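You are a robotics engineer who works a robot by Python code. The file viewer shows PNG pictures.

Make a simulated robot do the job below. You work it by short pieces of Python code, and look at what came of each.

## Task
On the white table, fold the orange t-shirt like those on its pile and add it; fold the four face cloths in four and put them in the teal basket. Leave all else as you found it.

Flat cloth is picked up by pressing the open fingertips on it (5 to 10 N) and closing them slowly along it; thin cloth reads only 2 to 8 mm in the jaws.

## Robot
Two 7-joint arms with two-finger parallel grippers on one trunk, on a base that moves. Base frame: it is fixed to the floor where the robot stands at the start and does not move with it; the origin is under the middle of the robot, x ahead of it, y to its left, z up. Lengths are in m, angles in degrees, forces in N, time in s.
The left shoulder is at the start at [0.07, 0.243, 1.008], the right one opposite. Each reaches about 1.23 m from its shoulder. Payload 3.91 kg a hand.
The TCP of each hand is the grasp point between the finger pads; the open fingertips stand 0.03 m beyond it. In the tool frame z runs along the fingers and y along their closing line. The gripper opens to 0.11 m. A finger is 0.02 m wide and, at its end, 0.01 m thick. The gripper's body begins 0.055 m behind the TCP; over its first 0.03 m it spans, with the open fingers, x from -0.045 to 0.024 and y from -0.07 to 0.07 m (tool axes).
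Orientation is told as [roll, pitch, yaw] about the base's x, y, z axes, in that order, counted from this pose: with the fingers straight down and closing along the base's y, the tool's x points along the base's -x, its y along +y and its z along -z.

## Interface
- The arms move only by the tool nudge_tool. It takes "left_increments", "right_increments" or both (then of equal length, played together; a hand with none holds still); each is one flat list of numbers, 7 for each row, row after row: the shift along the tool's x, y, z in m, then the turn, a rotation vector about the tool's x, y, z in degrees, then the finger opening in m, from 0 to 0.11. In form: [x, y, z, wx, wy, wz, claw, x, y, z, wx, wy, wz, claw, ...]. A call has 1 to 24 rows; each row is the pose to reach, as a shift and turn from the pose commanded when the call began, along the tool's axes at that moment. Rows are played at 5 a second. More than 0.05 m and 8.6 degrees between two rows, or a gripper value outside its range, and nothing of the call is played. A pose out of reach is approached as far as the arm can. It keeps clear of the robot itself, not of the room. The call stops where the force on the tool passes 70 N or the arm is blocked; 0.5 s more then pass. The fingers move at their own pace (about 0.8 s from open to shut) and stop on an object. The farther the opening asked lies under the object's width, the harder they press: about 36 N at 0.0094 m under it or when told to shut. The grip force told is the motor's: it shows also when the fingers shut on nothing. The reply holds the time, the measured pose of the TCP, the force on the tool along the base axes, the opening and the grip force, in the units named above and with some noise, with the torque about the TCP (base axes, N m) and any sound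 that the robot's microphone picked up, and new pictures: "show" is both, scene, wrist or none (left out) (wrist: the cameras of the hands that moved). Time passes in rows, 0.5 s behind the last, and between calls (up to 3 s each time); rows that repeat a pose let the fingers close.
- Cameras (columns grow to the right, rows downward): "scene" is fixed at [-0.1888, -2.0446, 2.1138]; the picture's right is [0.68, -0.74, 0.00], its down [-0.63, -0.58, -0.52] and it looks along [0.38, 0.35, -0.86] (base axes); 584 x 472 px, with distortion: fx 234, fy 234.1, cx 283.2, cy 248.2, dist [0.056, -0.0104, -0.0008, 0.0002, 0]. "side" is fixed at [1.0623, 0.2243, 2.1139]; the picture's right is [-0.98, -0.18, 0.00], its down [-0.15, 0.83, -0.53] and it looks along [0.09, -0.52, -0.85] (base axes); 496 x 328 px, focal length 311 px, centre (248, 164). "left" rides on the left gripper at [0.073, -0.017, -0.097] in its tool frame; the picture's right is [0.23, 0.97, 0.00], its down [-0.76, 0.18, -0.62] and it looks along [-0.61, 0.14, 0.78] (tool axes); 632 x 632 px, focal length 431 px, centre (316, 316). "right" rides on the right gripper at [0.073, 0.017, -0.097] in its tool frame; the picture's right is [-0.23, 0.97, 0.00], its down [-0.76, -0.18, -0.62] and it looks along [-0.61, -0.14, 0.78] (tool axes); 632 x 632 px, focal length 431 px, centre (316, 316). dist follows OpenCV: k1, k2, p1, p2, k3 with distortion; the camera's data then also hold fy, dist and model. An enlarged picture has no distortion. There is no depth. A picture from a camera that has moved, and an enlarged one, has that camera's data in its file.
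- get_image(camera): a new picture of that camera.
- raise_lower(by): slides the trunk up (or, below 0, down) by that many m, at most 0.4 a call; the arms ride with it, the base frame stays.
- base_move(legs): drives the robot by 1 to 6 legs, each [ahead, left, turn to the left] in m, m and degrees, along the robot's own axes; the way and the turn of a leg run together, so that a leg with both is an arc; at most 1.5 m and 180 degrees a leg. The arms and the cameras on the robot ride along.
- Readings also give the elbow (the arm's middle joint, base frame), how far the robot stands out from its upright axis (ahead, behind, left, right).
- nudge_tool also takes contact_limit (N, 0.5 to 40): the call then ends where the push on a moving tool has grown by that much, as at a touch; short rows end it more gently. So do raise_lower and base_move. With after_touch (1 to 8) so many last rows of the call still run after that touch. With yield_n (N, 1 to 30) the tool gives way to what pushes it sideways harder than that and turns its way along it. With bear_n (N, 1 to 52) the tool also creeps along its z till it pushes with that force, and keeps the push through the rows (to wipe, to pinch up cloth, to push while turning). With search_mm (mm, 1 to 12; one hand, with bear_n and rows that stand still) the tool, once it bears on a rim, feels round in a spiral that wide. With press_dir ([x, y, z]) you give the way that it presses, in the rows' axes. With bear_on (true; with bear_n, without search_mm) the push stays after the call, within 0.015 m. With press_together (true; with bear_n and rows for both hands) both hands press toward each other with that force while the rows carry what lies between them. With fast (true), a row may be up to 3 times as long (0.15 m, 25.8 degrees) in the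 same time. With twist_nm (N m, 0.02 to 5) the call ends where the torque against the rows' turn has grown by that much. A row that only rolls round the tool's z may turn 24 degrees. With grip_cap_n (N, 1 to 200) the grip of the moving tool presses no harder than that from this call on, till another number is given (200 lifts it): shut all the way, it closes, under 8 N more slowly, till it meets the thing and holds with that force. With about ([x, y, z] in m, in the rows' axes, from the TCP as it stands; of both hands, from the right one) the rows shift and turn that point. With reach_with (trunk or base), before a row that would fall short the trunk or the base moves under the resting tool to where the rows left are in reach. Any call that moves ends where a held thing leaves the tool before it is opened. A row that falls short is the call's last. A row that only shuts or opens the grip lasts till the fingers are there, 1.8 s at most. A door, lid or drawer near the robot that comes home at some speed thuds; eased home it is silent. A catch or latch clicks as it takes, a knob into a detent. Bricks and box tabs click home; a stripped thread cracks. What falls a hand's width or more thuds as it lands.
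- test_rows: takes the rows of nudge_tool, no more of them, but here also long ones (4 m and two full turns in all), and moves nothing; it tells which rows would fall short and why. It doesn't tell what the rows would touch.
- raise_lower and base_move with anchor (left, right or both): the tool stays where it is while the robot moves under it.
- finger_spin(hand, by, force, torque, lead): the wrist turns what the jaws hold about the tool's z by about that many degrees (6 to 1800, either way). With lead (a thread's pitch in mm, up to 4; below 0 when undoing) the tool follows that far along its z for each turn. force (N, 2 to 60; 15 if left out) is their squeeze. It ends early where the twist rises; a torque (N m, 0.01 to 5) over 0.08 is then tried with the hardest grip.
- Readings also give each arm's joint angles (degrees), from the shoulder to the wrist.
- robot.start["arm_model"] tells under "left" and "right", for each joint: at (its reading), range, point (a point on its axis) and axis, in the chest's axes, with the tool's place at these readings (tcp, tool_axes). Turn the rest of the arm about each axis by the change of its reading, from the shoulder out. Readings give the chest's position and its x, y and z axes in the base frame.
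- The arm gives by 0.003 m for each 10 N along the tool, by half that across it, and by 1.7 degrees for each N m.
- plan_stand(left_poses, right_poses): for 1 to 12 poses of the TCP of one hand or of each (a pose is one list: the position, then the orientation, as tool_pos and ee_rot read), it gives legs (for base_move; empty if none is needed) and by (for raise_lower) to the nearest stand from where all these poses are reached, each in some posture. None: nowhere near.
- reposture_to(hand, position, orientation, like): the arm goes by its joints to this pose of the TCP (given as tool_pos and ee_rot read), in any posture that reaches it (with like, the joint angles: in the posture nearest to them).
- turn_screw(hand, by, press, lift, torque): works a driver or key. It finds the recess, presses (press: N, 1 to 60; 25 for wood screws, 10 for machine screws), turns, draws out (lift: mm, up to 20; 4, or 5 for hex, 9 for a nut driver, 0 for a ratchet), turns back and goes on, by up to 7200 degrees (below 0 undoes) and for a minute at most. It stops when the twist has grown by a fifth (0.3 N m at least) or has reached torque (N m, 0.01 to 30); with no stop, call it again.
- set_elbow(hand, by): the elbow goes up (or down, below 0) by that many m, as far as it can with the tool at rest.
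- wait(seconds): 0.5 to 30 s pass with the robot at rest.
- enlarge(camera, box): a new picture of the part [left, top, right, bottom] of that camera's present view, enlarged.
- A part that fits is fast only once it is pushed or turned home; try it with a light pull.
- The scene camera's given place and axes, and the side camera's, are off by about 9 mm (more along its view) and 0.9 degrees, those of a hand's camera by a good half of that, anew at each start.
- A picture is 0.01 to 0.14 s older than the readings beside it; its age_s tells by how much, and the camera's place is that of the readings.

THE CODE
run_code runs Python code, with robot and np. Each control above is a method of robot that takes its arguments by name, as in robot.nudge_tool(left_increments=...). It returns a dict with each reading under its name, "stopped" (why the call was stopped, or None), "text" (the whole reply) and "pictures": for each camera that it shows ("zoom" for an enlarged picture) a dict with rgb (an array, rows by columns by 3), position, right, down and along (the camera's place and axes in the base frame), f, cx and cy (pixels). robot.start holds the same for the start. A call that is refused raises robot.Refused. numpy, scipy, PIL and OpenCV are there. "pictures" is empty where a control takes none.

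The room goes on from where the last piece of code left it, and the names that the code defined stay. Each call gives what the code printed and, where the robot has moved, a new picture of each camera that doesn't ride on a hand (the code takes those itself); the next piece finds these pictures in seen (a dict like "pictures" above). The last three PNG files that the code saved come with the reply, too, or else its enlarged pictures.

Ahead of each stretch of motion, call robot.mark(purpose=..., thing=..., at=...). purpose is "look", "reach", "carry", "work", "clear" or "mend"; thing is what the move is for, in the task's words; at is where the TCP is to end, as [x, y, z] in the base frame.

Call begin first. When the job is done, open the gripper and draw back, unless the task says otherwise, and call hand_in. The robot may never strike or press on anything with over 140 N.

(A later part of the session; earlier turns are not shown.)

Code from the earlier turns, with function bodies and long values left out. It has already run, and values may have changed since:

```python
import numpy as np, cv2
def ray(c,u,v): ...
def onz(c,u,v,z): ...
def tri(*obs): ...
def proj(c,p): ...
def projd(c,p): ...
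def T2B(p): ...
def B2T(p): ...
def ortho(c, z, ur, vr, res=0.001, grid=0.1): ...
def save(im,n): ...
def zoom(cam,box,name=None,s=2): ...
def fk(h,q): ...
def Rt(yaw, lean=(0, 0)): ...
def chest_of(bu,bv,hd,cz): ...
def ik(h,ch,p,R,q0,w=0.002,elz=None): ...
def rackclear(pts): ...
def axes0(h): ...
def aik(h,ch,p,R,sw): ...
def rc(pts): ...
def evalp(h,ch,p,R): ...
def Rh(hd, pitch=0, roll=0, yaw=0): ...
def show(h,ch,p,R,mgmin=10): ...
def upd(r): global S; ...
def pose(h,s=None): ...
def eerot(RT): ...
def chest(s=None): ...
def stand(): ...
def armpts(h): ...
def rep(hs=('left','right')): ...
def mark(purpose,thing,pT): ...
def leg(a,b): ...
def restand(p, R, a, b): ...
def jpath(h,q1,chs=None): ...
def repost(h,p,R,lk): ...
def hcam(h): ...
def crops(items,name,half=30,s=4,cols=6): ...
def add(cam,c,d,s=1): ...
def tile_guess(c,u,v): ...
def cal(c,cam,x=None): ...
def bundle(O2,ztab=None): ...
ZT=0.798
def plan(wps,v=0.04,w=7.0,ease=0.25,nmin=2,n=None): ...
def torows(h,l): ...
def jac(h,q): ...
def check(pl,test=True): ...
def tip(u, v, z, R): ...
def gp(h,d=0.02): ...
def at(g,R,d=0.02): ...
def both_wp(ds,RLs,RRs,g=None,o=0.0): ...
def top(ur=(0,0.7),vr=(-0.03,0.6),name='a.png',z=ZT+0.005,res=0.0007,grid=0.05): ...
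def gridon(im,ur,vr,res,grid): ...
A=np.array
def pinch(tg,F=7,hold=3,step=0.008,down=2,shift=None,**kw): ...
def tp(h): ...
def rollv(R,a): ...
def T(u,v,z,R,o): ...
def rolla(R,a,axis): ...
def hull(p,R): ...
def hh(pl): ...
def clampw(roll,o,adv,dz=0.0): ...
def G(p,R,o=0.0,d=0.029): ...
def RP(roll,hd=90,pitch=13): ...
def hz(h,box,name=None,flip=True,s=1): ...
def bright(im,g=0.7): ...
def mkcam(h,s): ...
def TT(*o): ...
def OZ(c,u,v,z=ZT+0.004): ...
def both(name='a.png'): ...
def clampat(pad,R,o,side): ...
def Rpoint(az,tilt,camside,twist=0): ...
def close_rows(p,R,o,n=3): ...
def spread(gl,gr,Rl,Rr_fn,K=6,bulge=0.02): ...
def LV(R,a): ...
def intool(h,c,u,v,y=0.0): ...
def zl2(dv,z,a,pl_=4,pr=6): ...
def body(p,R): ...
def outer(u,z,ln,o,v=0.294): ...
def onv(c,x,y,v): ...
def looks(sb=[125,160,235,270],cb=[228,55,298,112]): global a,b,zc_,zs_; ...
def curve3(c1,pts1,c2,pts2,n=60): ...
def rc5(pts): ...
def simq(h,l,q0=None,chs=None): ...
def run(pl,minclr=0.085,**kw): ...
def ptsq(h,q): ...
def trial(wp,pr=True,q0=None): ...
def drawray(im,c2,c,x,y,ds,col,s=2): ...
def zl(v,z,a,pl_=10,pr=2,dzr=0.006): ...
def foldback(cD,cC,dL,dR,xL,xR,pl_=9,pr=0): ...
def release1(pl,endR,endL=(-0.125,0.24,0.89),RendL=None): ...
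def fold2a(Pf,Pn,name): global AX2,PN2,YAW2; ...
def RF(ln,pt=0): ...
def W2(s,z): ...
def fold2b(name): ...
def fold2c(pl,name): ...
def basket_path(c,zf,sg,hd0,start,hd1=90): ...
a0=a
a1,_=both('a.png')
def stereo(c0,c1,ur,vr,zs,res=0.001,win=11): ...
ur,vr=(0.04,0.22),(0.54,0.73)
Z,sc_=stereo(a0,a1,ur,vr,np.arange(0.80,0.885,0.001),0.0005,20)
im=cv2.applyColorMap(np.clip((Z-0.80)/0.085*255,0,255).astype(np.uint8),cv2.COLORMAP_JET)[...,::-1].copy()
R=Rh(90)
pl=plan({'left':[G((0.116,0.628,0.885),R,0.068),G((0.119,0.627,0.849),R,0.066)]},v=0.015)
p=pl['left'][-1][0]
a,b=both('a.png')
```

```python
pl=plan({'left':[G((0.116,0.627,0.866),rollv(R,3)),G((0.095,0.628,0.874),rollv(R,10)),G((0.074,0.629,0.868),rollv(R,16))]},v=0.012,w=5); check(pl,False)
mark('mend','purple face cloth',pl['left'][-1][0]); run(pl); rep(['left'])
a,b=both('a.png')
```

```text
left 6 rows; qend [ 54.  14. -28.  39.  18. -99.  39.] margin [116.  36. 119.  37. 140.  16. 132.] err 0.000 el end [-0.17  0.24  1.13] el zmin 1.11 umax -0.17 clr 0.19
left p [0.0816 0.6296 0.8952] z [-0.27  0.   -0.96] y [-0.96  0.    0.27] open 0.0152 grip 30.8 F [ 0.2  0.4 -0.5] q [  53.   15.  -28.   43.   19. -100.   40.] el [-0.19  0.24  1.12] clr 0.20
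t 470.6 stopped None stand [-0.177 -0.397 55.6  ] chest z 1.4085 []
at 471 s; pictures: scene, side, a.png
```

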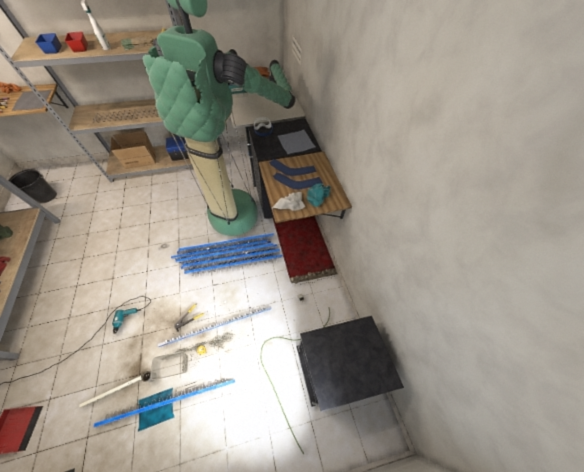

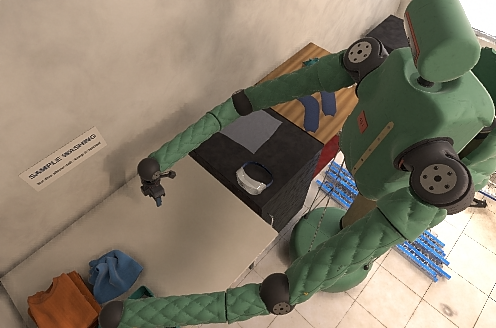

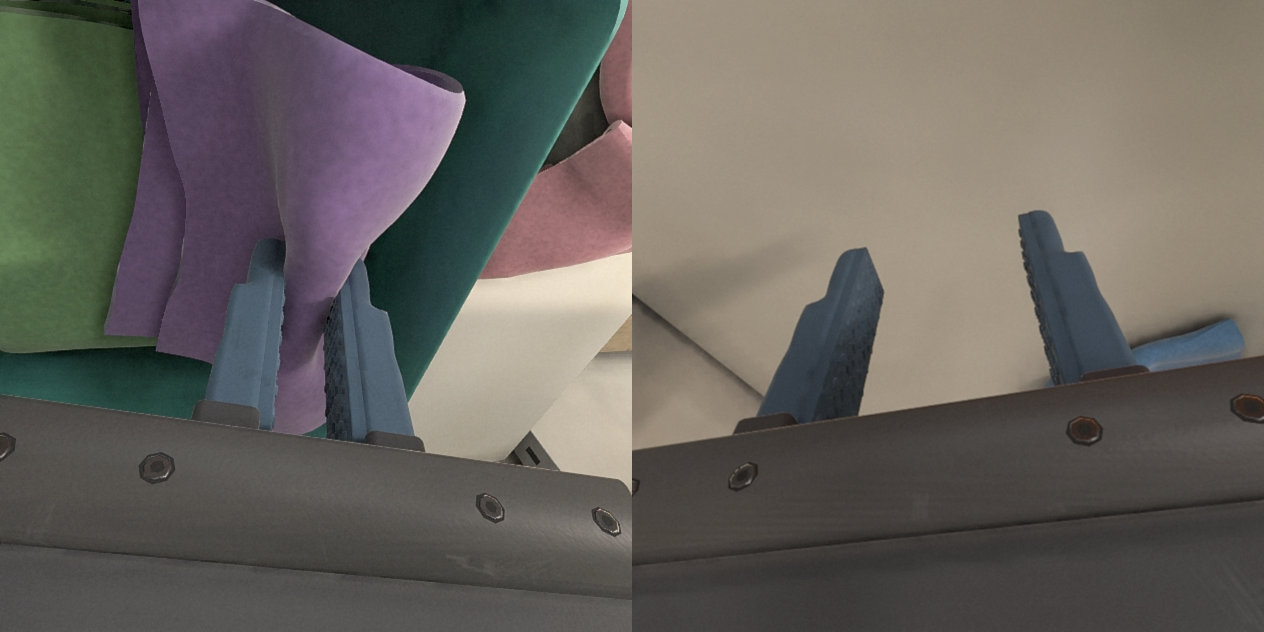

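```python
print(OZ(a,106,333,0.835),OZ(a,157,350,0.84),OZ(a,464,97,0.858),OZ(a,5,350,0.82))
Rr_=rollv(R,14)
rows=[G((0.074,0.629,0.859),Rr_,0.0),G((0.076,0.629,0.853),Rr_,0.016),G((0.078,0.629,0.850),Rr_,0.028),G((0.080,0.629,0.849),Rr_,0.04),G((0.083,0.629,0.848),Rr_,0.052),G((0.086,0.629,0.848),Rr_,0.064),G((0.089,0.629,0.849),Rr_,0.076),
      G((0.093,0.629,0.862),rollv(R,10),0.08),G((0.099,0.628,0.882),rollv(R,5),0.08),G((0.105,0.626,0.90),R,0.08)]
run({'left':rows}); rep(['left'])
a0,b=both('a.png')
```

```text
[0.1416 0.6878 0.835 ] [0.1213 0.6937 0.84  ] [0.033  0.5693 0.858 ] [0.1847 0.7111 0.82  ]
left p [0.1044 0.6254 0.9289] z [ 0.    0.01 -1.  ] y [-1.  0. -0.] open 0.0803 grip 0.0 F [ 0.2  0.5 -0.7] q [ 50.  16. -21.  52.  26. -97.  40.] el [-0.21  0.23  1.1 ] clr 0.18
t 473.1 stopped None stand [-0.177 -0.397 55.6  ] chest z 1.4085 []
at 473 s; pictures: scene, side, a.png
```

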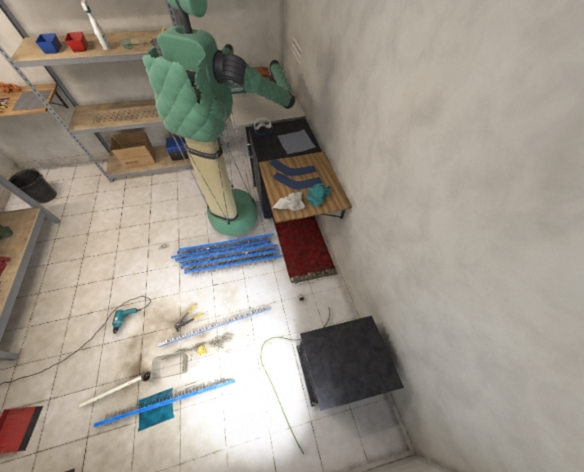

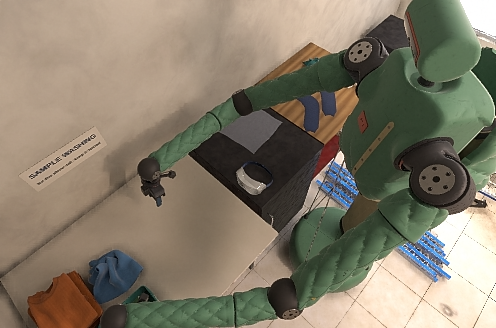

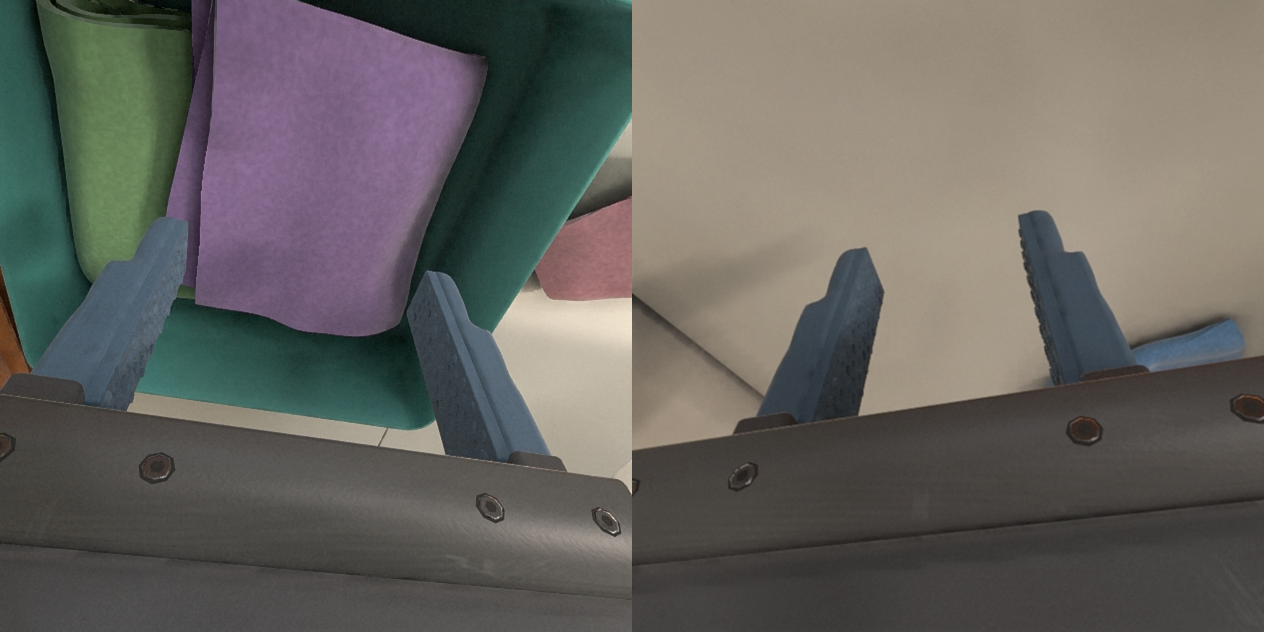

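```python
for z in (0.82,0.835): print(z,'loop',OZ(a0,487,60,z),OZ(a0,440,190,z),OZ(a0,405,320,z))
print('edge',OZ(a0,216,10,0.845),OZ(a0,196,303,0.84),OZ(a0,170,215,0.836),'green',OZ(a0,40,8,0.818),OZ(a0,85,275,0.818))
zs_=cal(zoom('side',[115,250,155,285],'b.png'),'side')
zr=hz('right',[440,290,632,400],'c.png',s=1.5)
```

```text
0.82 loop [0.0433 0.5582 0.82  ] [0.0396 0.6151 0.82  ] [0.0269 0.6981 0.82  ]
0.835 loop [0.0489 0.5574 0.835 ] [0.0455 0.6101 0.835 ] [0.0337 0.687  0.835 ]
edge [0.1504 0.5644 0.845 ] [0.1504 0.6977 0.84  ] [0.1662 0.6506 0.836 ] green [0.2222 0.5823 0.818 ] [0.2172 0.7095 0.818 ]
at 473 s; pictures: b.png, c.png
```

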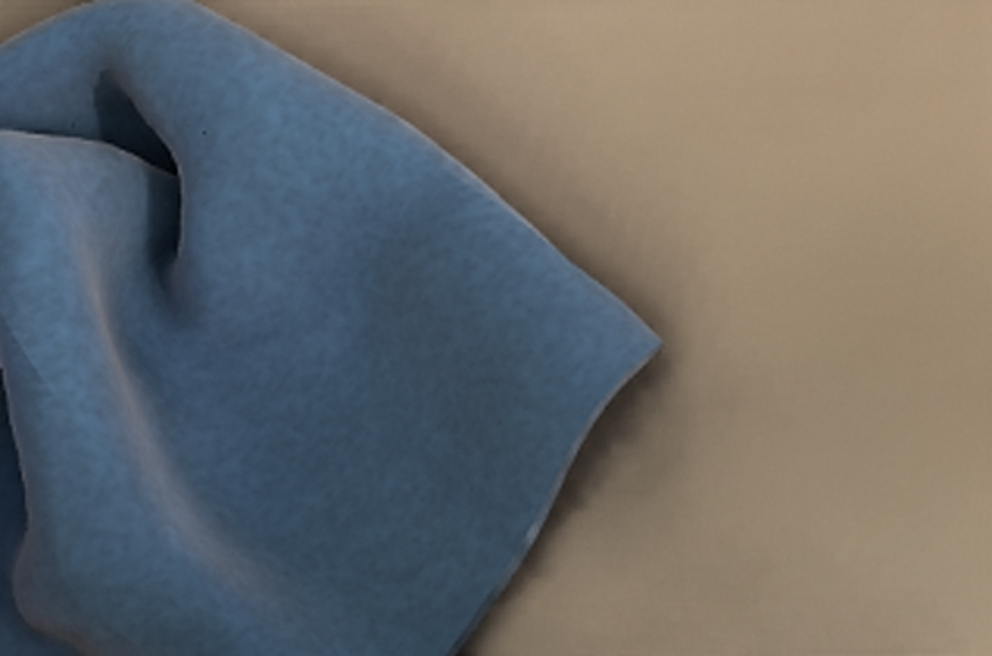

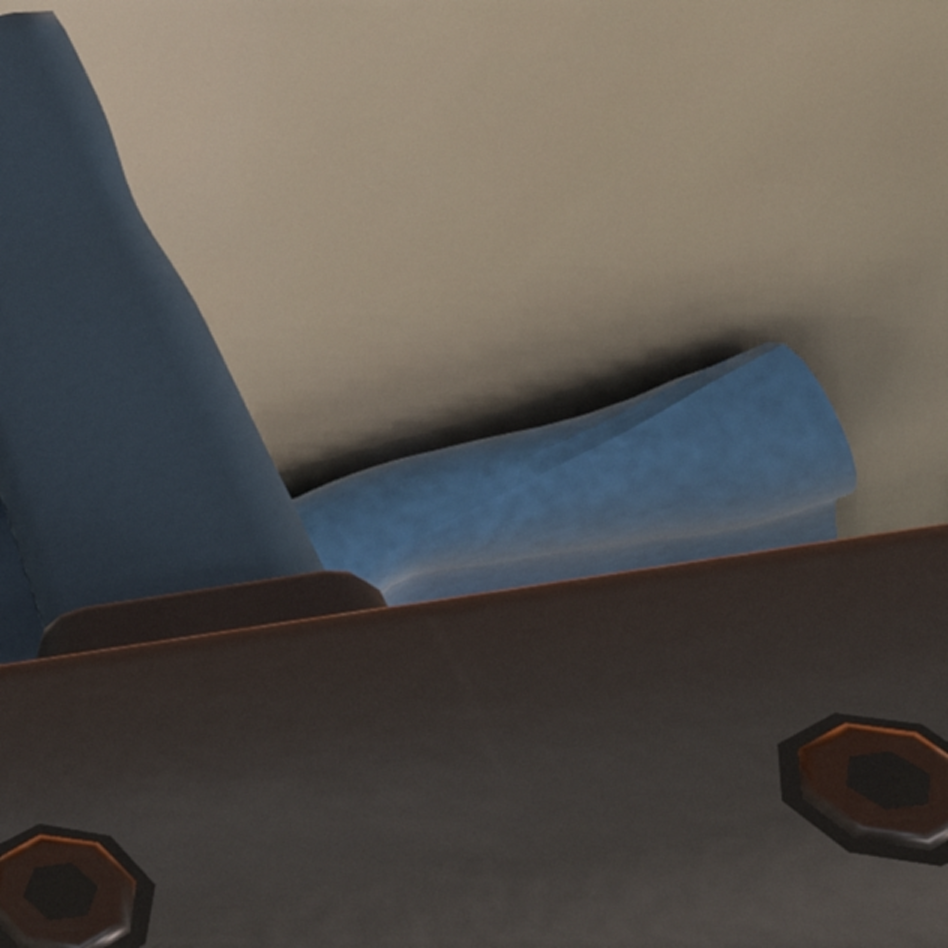

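```python
print([OZ(zs_,x/2,y/2,ZT+0.006)[:2] for x,y in [(662,343),(570,258),(400,115),(600,415),(540,525),(460,650)]])
WAITR=G((0.455,0.16,0.94),Rh(158,48),0.036)
RB=Rh(104,20)
w={'left':[G((0.13,0.61,0.925),Rh(92,3),0.075),G((0.24,0.53,0.92),Rh(99,13),0.06),G((0.312,0.502,0.855),RB,0.052)],
   'right':[G((0.46,0.25,0.91),Rh(105,18),0.046),G((0.457,0.195,0.93),Rh(135,35),0.04),WAITR]}
pl=plan(w,v=0.035,w=7); check(pl); print(hh(pl).min(),max(hull(p,R)[:,0].max() for p,R,o in pl['right']))
mark('reach','blue face cloth',pl['left'][-1][0]); run(pl); rep()
a,b=both('a.png'); zs_=cal(zoom('side',[105,280,185,328],'b.png'),'side')
```

```text
[array([0.2995, 0.5001]), array([0.3294, 0.5035]), array([0.3833, 0.5118]), array([0.2965, 0.5186]), array([0.2865, 0.5413]), array([0.2772, 0.5683])]
left 15 rows; qend [ 49.   1. -32.  49.   5. -86.  72.] margin [113.  24. 115.  47. 138.  18. 100.] err 0.000 el end [-0.08  0.15  1.07] el zmin 1.07 umax -0.08 clr 0.17
right 15 rows; qend [ 41.  37. -43.  79.  98. -83. -80.] margin [107.  48.  93.  58.  66.  31.  92.] err 0.000 el end [ 0.49 -0.39  1.09] el zmin 1.09 umax 0.50 
every row is in reach
0.187 0.6685949566940195
left p [0.3165 0.4925 0.8821] z [-0.09  0.33 -0.94] y [-0.97 -0.24  0.01] open 0.0524 grip 0.1 F [-0.4  0.7  0.1] q [ 48.   1. -31.  51.   5. -87.  72.] el [-0.09  0.15  1.07] clr 0.36
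right p [0.4746 0.1524 0.9592] z [-0.69  0.28 -0.67] y [-0.38 -0.93  0.  ] open 0.036 grip 0.0 F [-1.1  1.7  0.8] q [ 41.  37. -43.  81.  98. -82. -78.] el [ 0.5  -0.39  1.09] 
t 477.1 stopped None stand [-0.177 -0.397 55.6  ] chest z 1.4077 []
at 477 s; pictures: scene, side, a.png, b.png
```

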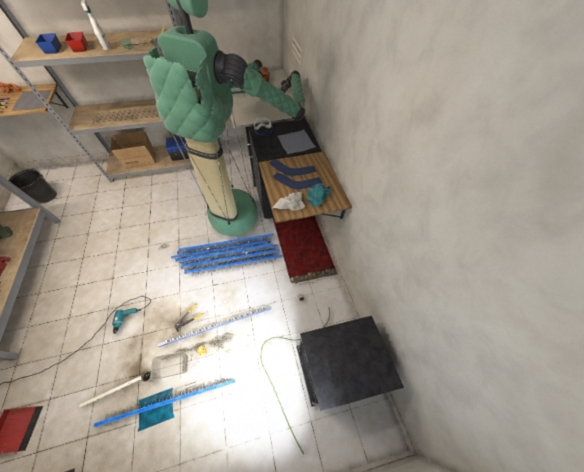

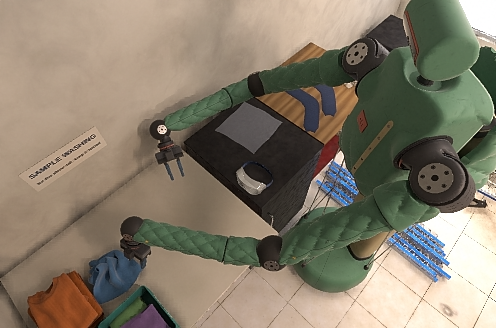

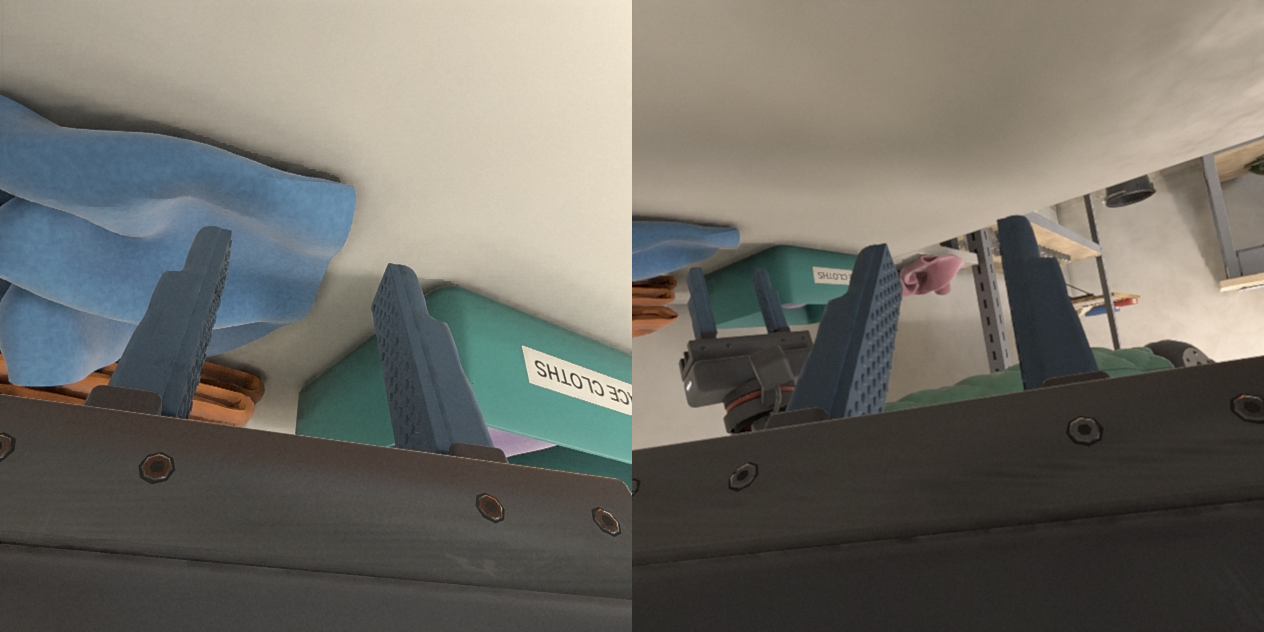

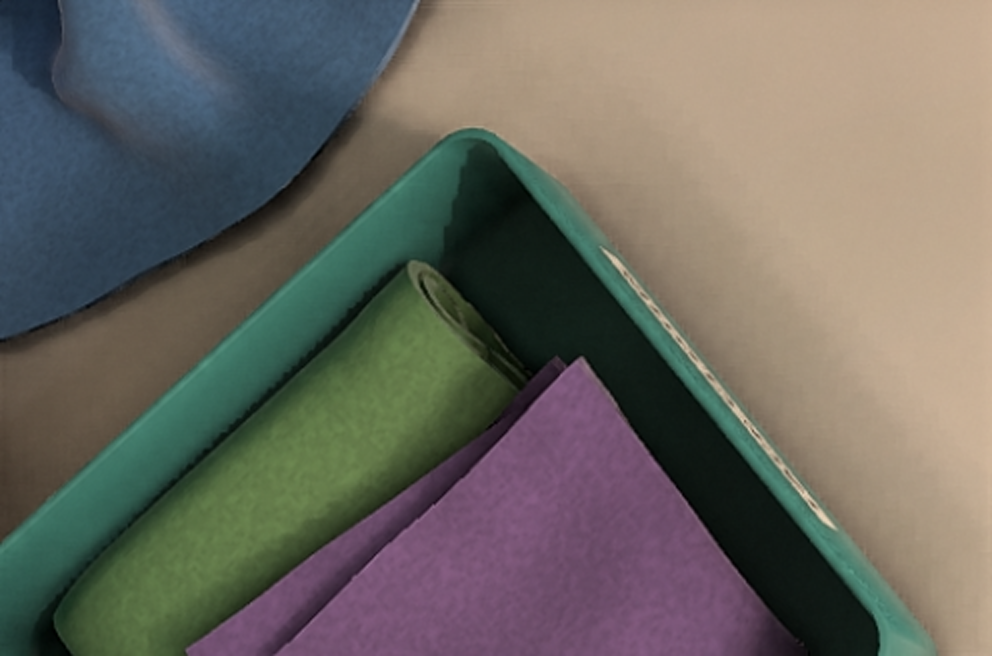

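```python
zl_=hz('left',[190,120,390,320],'a.png',s=1.5)
zr=hz('right',[20,195,130,275],'b.png',s=1.5)
zc_=cal(zoom('scene',[245,76,275,101],'c.png'),'scene')
print(OZ(a,355,187,0.803),OZ(a,280,168,0.803),OZ(a,190,140,0.803))
```

```text
[0.2959 0.502  0.803 ] [0.3275 0.5089 0.803 ] [0.3635 0.5141 0.803 ]
at 477 s; pictures: a.png, b.png, c.png
```

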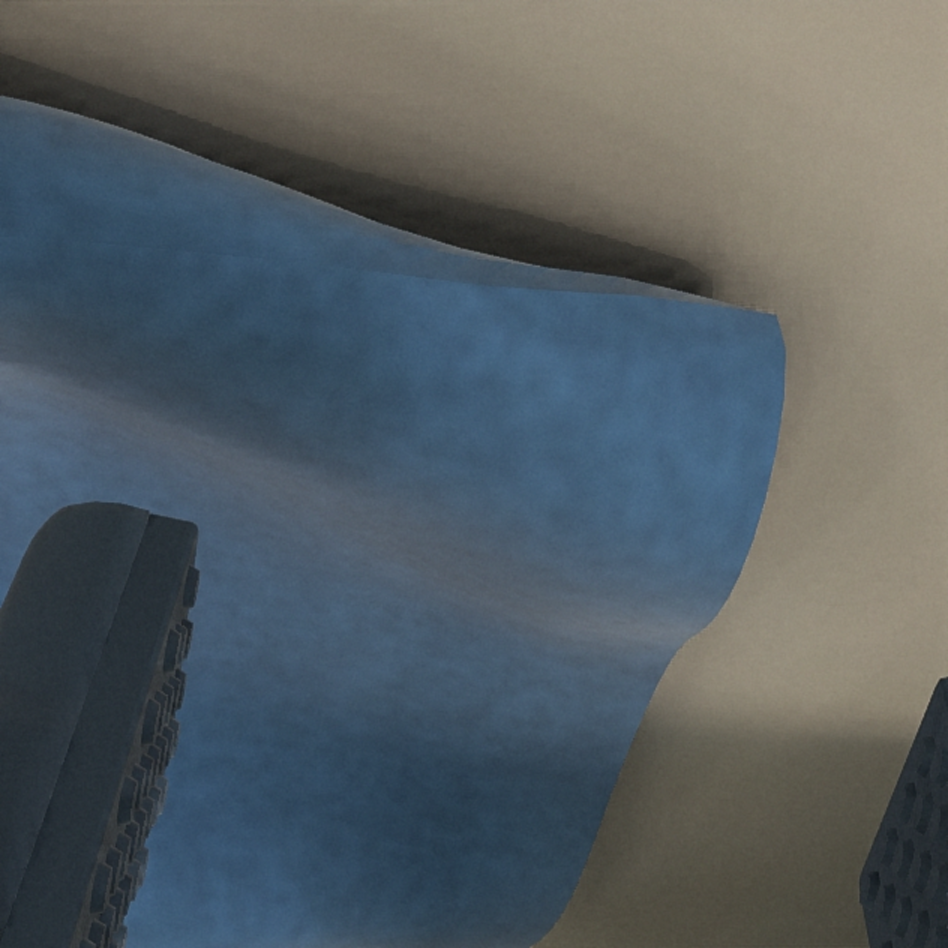

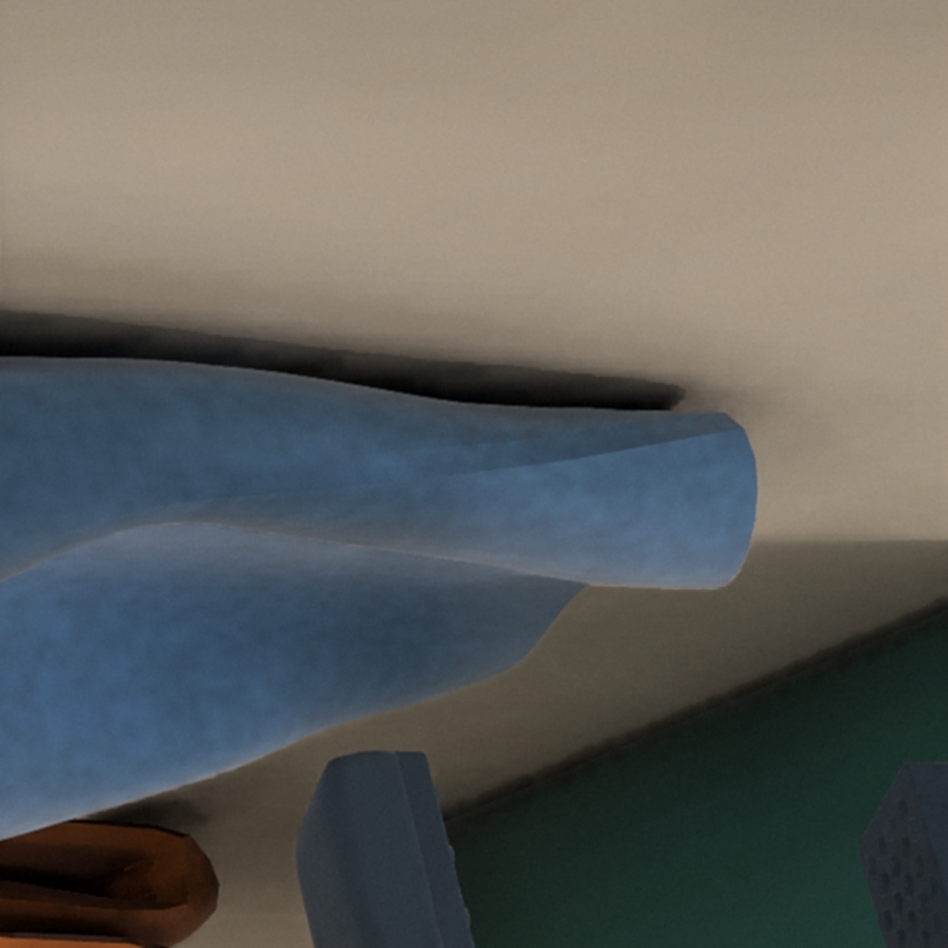

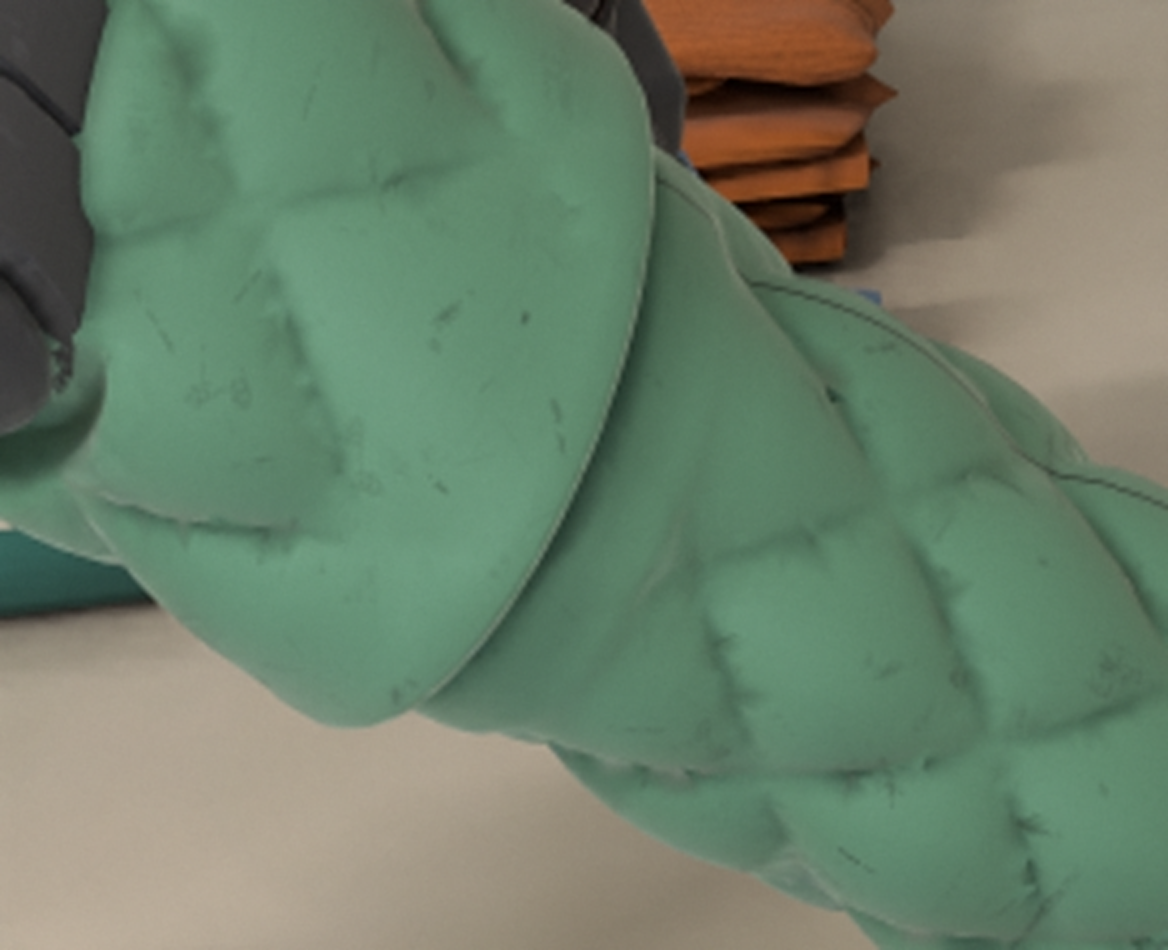

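```python
RB=Rh(104,20); pp=tip(0.324,0.530,ZT+0.012,RB)
mark('reach','blue face cloth',pp)
r=pinch({'left':(pp,RB)},F=7,down=3); rep(['left'])
a,b=both('a.png')
w={'left':[G((0.318,0.505,0.86),Rh(102,20)),G((0.29,0.41,0.97),Rh(85,22)),G((0.24,0.31,1.07),Rh(55,24)),G((0.20,0.26,1.13),Rh(30,25))]}
pl=plan(w,v=0.035,w=7); check(pl); print(hh(pl).min())
```

```text
left p [0.326  0.5236 0.8377] z [-0.08  0.34 -0.94] y [-0.97 -0.25 -0.01] open 0.0112 grip 31.4 F [-0.7 -0.9  8.7] q [ 53.  -2. -31.  35.   4. -76.  71.] el [-0.05  0.15  1.11] clr 0.38
t 485.9 stopped None stand [-0.177 -0.397 55.6  ] chest z 1.4077 []
left 18 rows; qend [  38.   20.  -34.  115.   36. -108.   23.] margin [104.  21. 112.  29. 128.   7. 102.] err 0.000 el end [-0.28  0.18  1.02] el zmin 1.01 umax -0.05 clr 0.28
every row is in reach
0.175
at 486 s; pictures: scene, side, a.png
```

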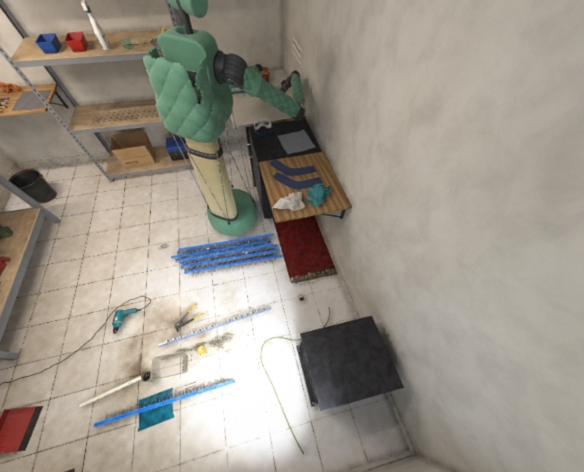

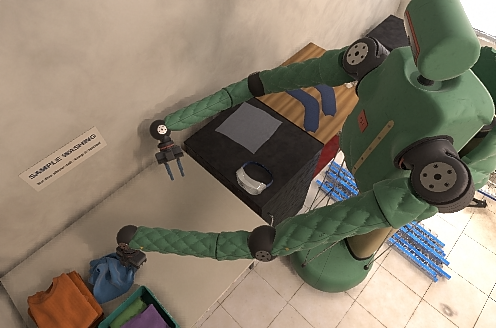

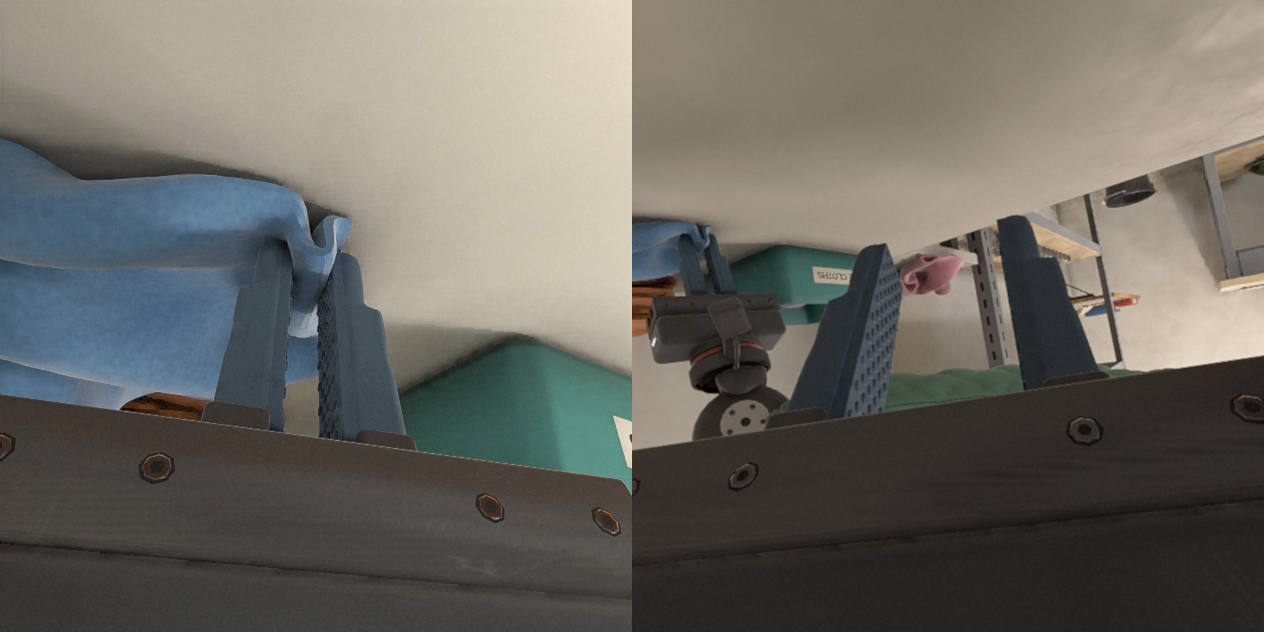

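```python
w={'left':[G((0.322,0.495,0.85),Rh(102,20)),G((0.30,0.40,0.96),Rh(88,22)),G((0.25,0.31,1.06),Rh(62,24)),G((0.21,0.265,1.125),Rh(40,26))]}
pl=plan(w,v=0.033,w=7); check(pl,False)
mark('carry','blue face cloth',pl['left'][-1][0]); run(pl); rep(['left'])
looks([150,160,260,270],[228,55,298,112])
```

```text
left 18 rows; qend [  38.   18.  -34.  114.   30. -109.   30.] margin [104.  21. 111.  30. 134.   6. 101.] err 0.000 el end [-0.26  0.17  1.02] el zmin 1.01 umax -0.05 clr 0.29
left p [0.1997 0.2579 1.1479] z [ 0.33  0.28 -0.9 ] y [-0.65  0.76 -0.  ] open 0.0084 grip 30.4 F [-0.   0.7 -0.6] q [  38.   18.  -34.  115.   30. -109.   31.] el [-0.26  0.17  1.02] clr 0.30
t 490.6 stopped None stand [-0.177 -0.397 55.6  ] chest z 1.4087 []
at 492 s; pictures: scene, side, a.png, b.png, c.png
```

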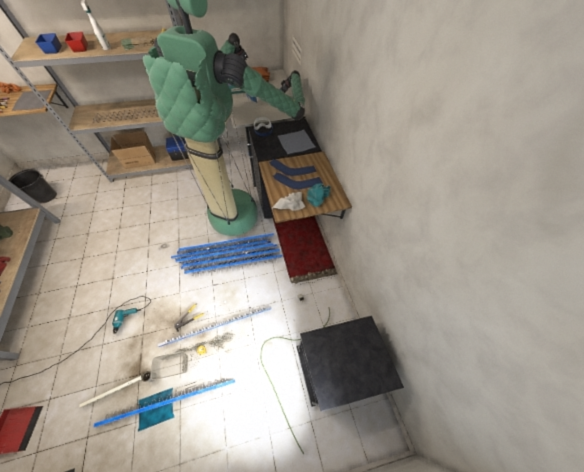

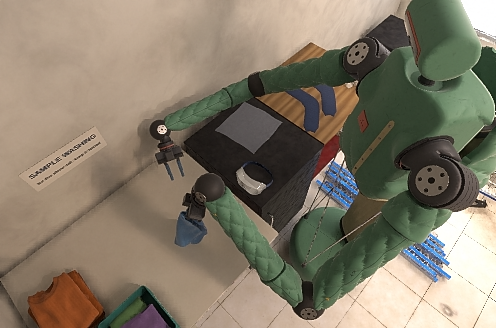

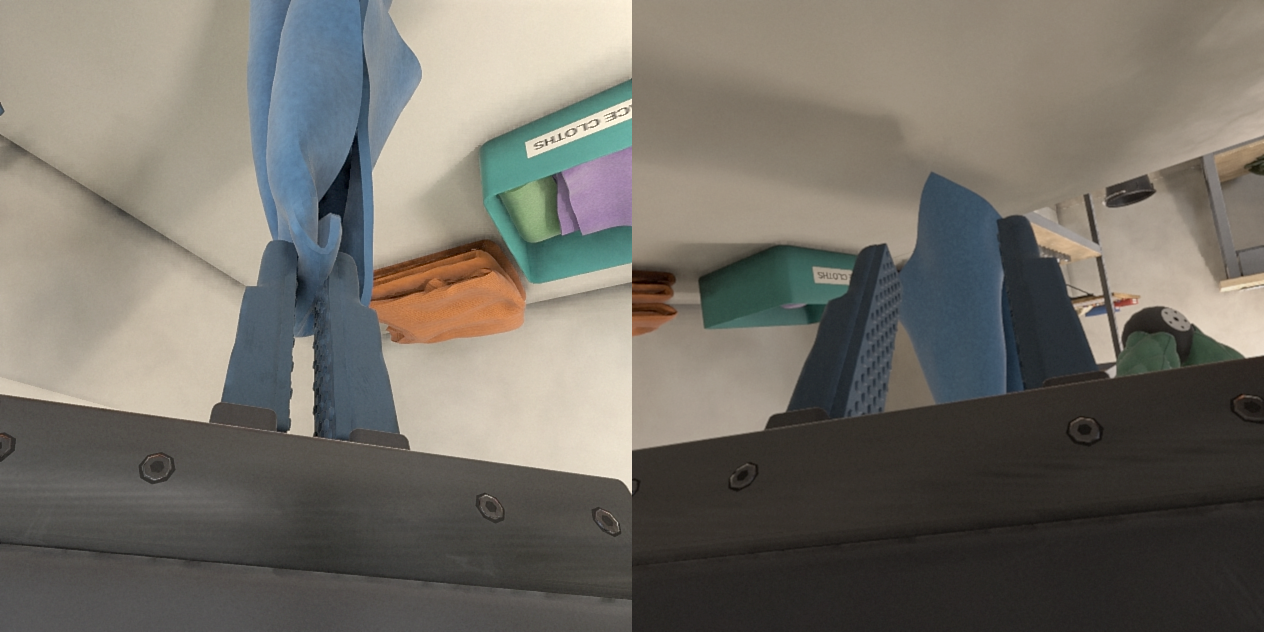

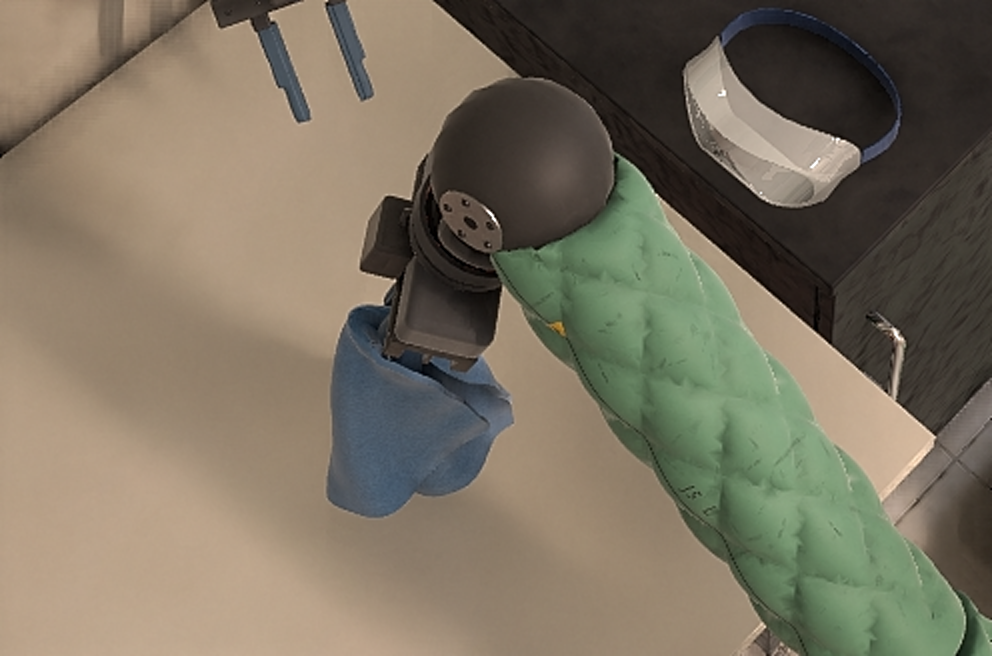

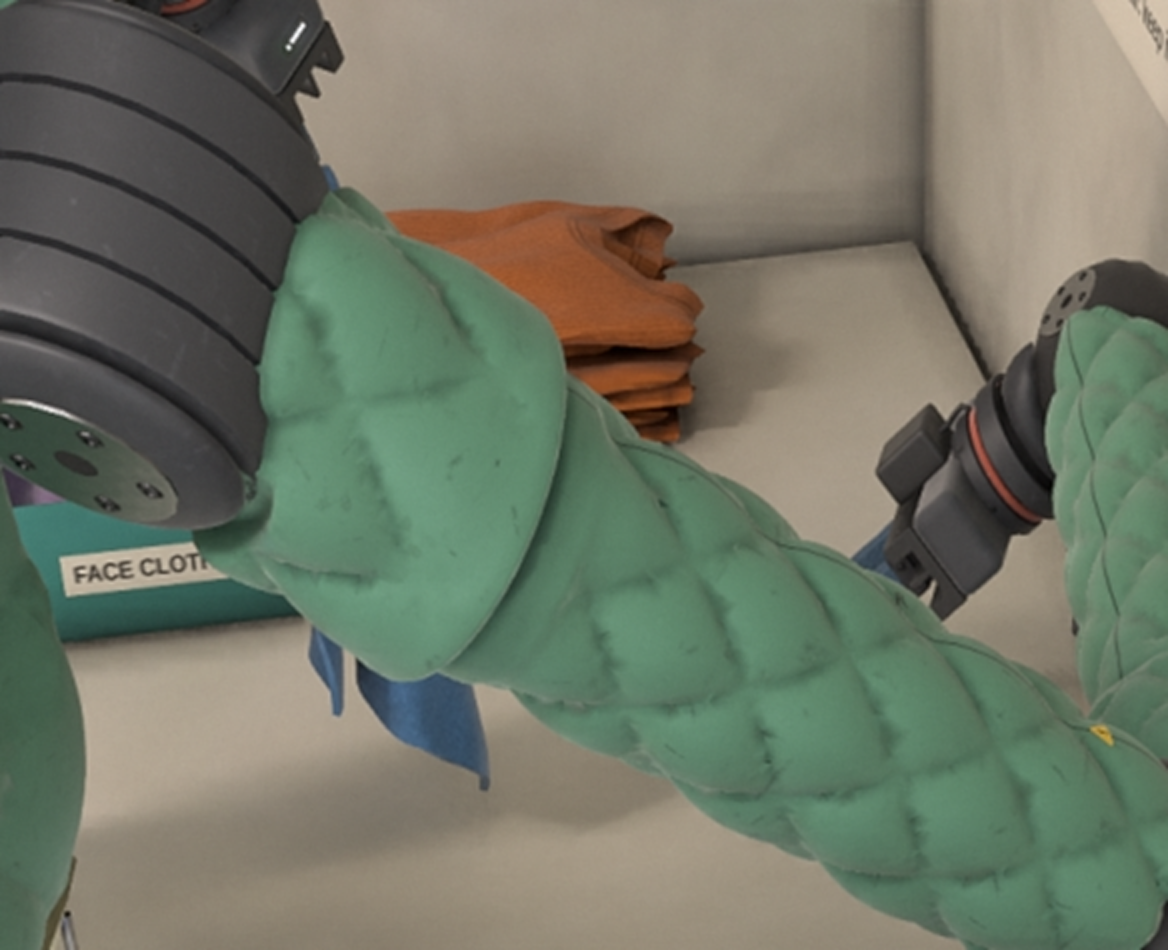

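```python
zr=hz('right',[230,150,430,350],'a.png',s=1.5)
zc2=cal(zoom('scene',[240,86,264,106],'b.png'),'scene')
t_=top((0.18,0.58),(0.62,0.94),'c.png',z=0.87,res=0.0005)
```

```text
at 494 s; pictures: a.png, b.png, c.png
```

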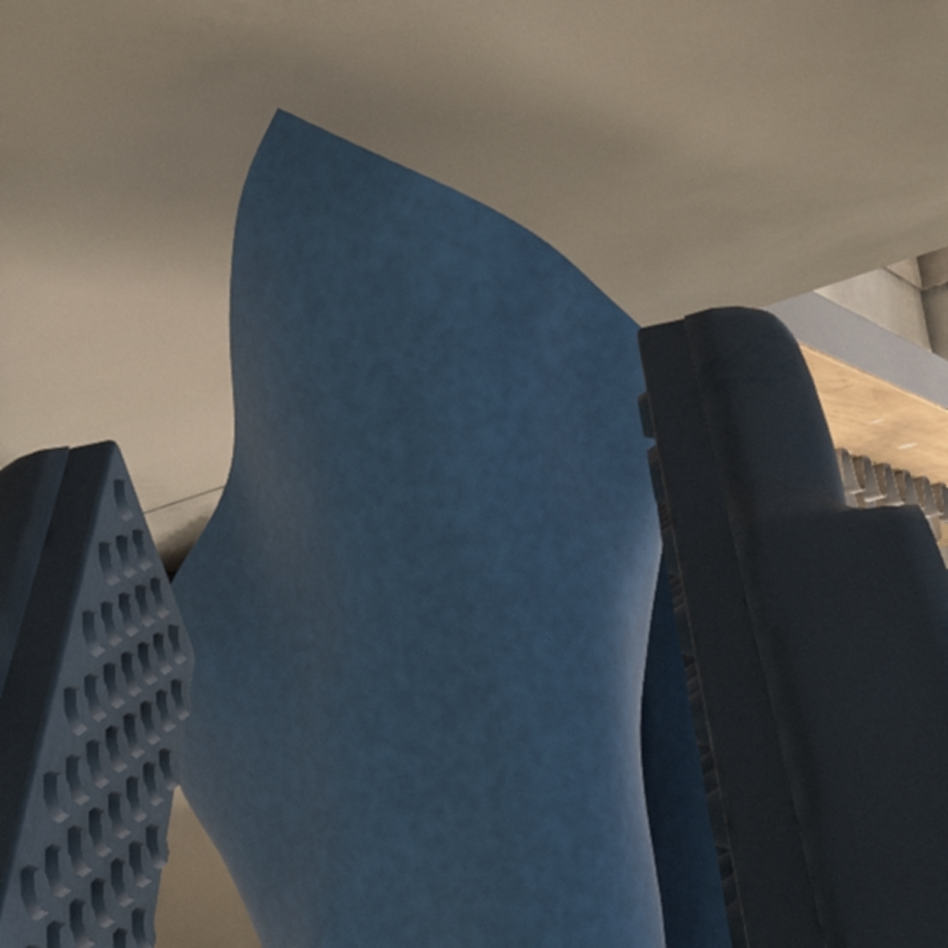

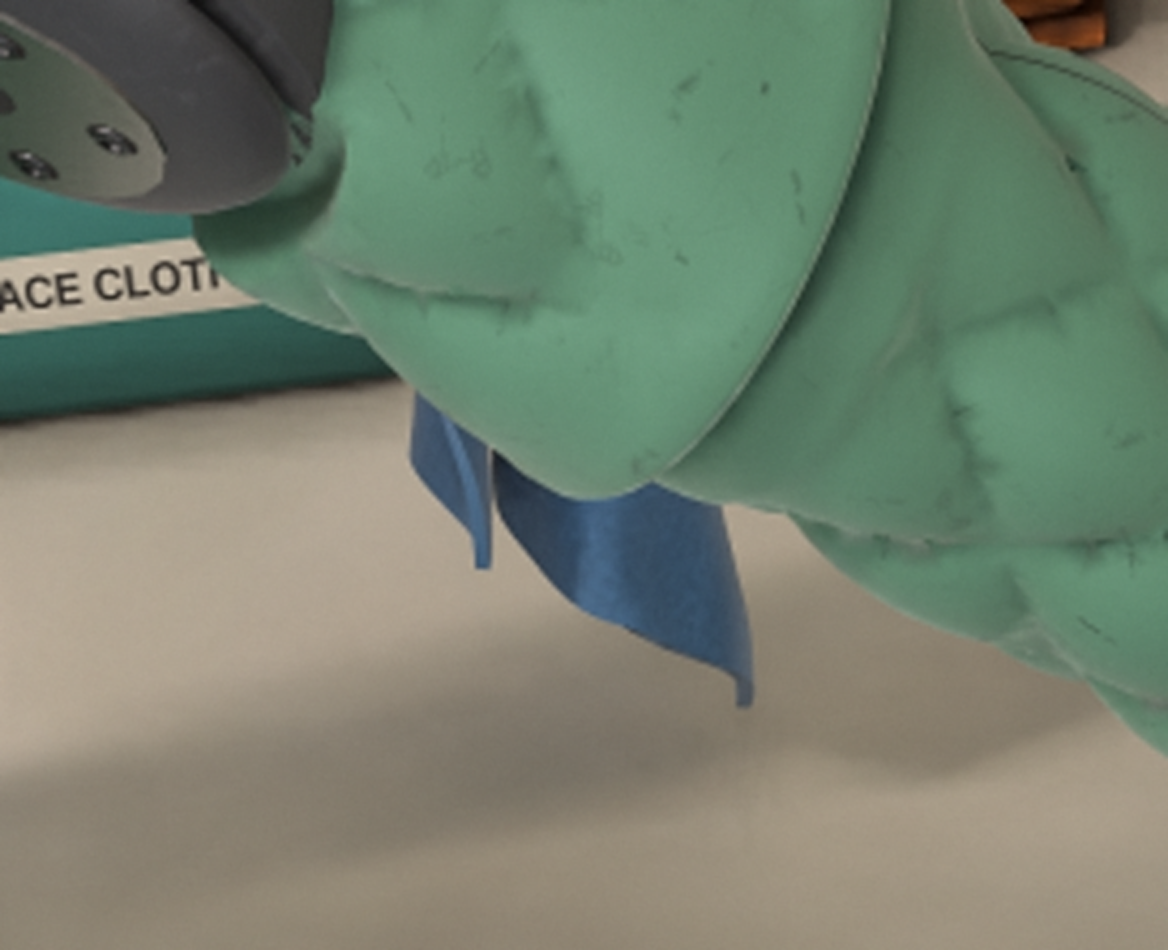

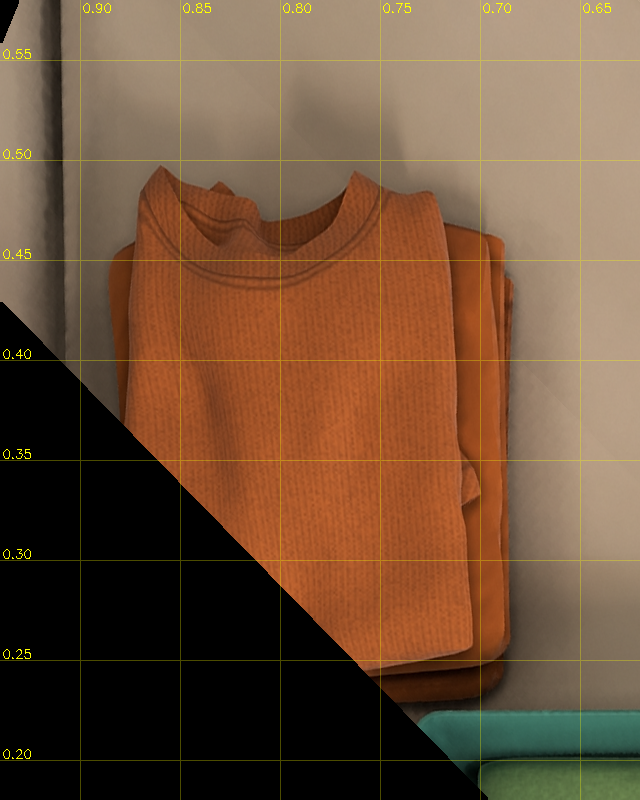

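```python
print('K1',TT((zc2,745/2,705/2),(zr,279/1.5,108/1.5)))
zs2=cal(zoom('side',[168,205,218,252],'a.png'),'side')
zl_=hz('left',[210,0,450,240],'b.png',s=1.5)
for v_ in (0.2,0.23,0.26,0.29): 
    q=onv(zc2,483/2,568/2,v_); print('K2',q,(proj(zs2,T2B(A([q])))*2).round())
```

```text
K1 (array([0.2773, 0.2704, 0.8203]), [0.0007, 0.0007])
K2 [0.1939 0.2    0.9065] [[768. 303.]]
K2 [0.1966 0.23   0.8912] [[691. 385.]]
K2 [0.1994 0.26   0.8759] [[614. 467.]]
K2 [0.2021 0.29   0.8606] [[538. 549.]]
at 494 s; pictures: a.png, b.png
```

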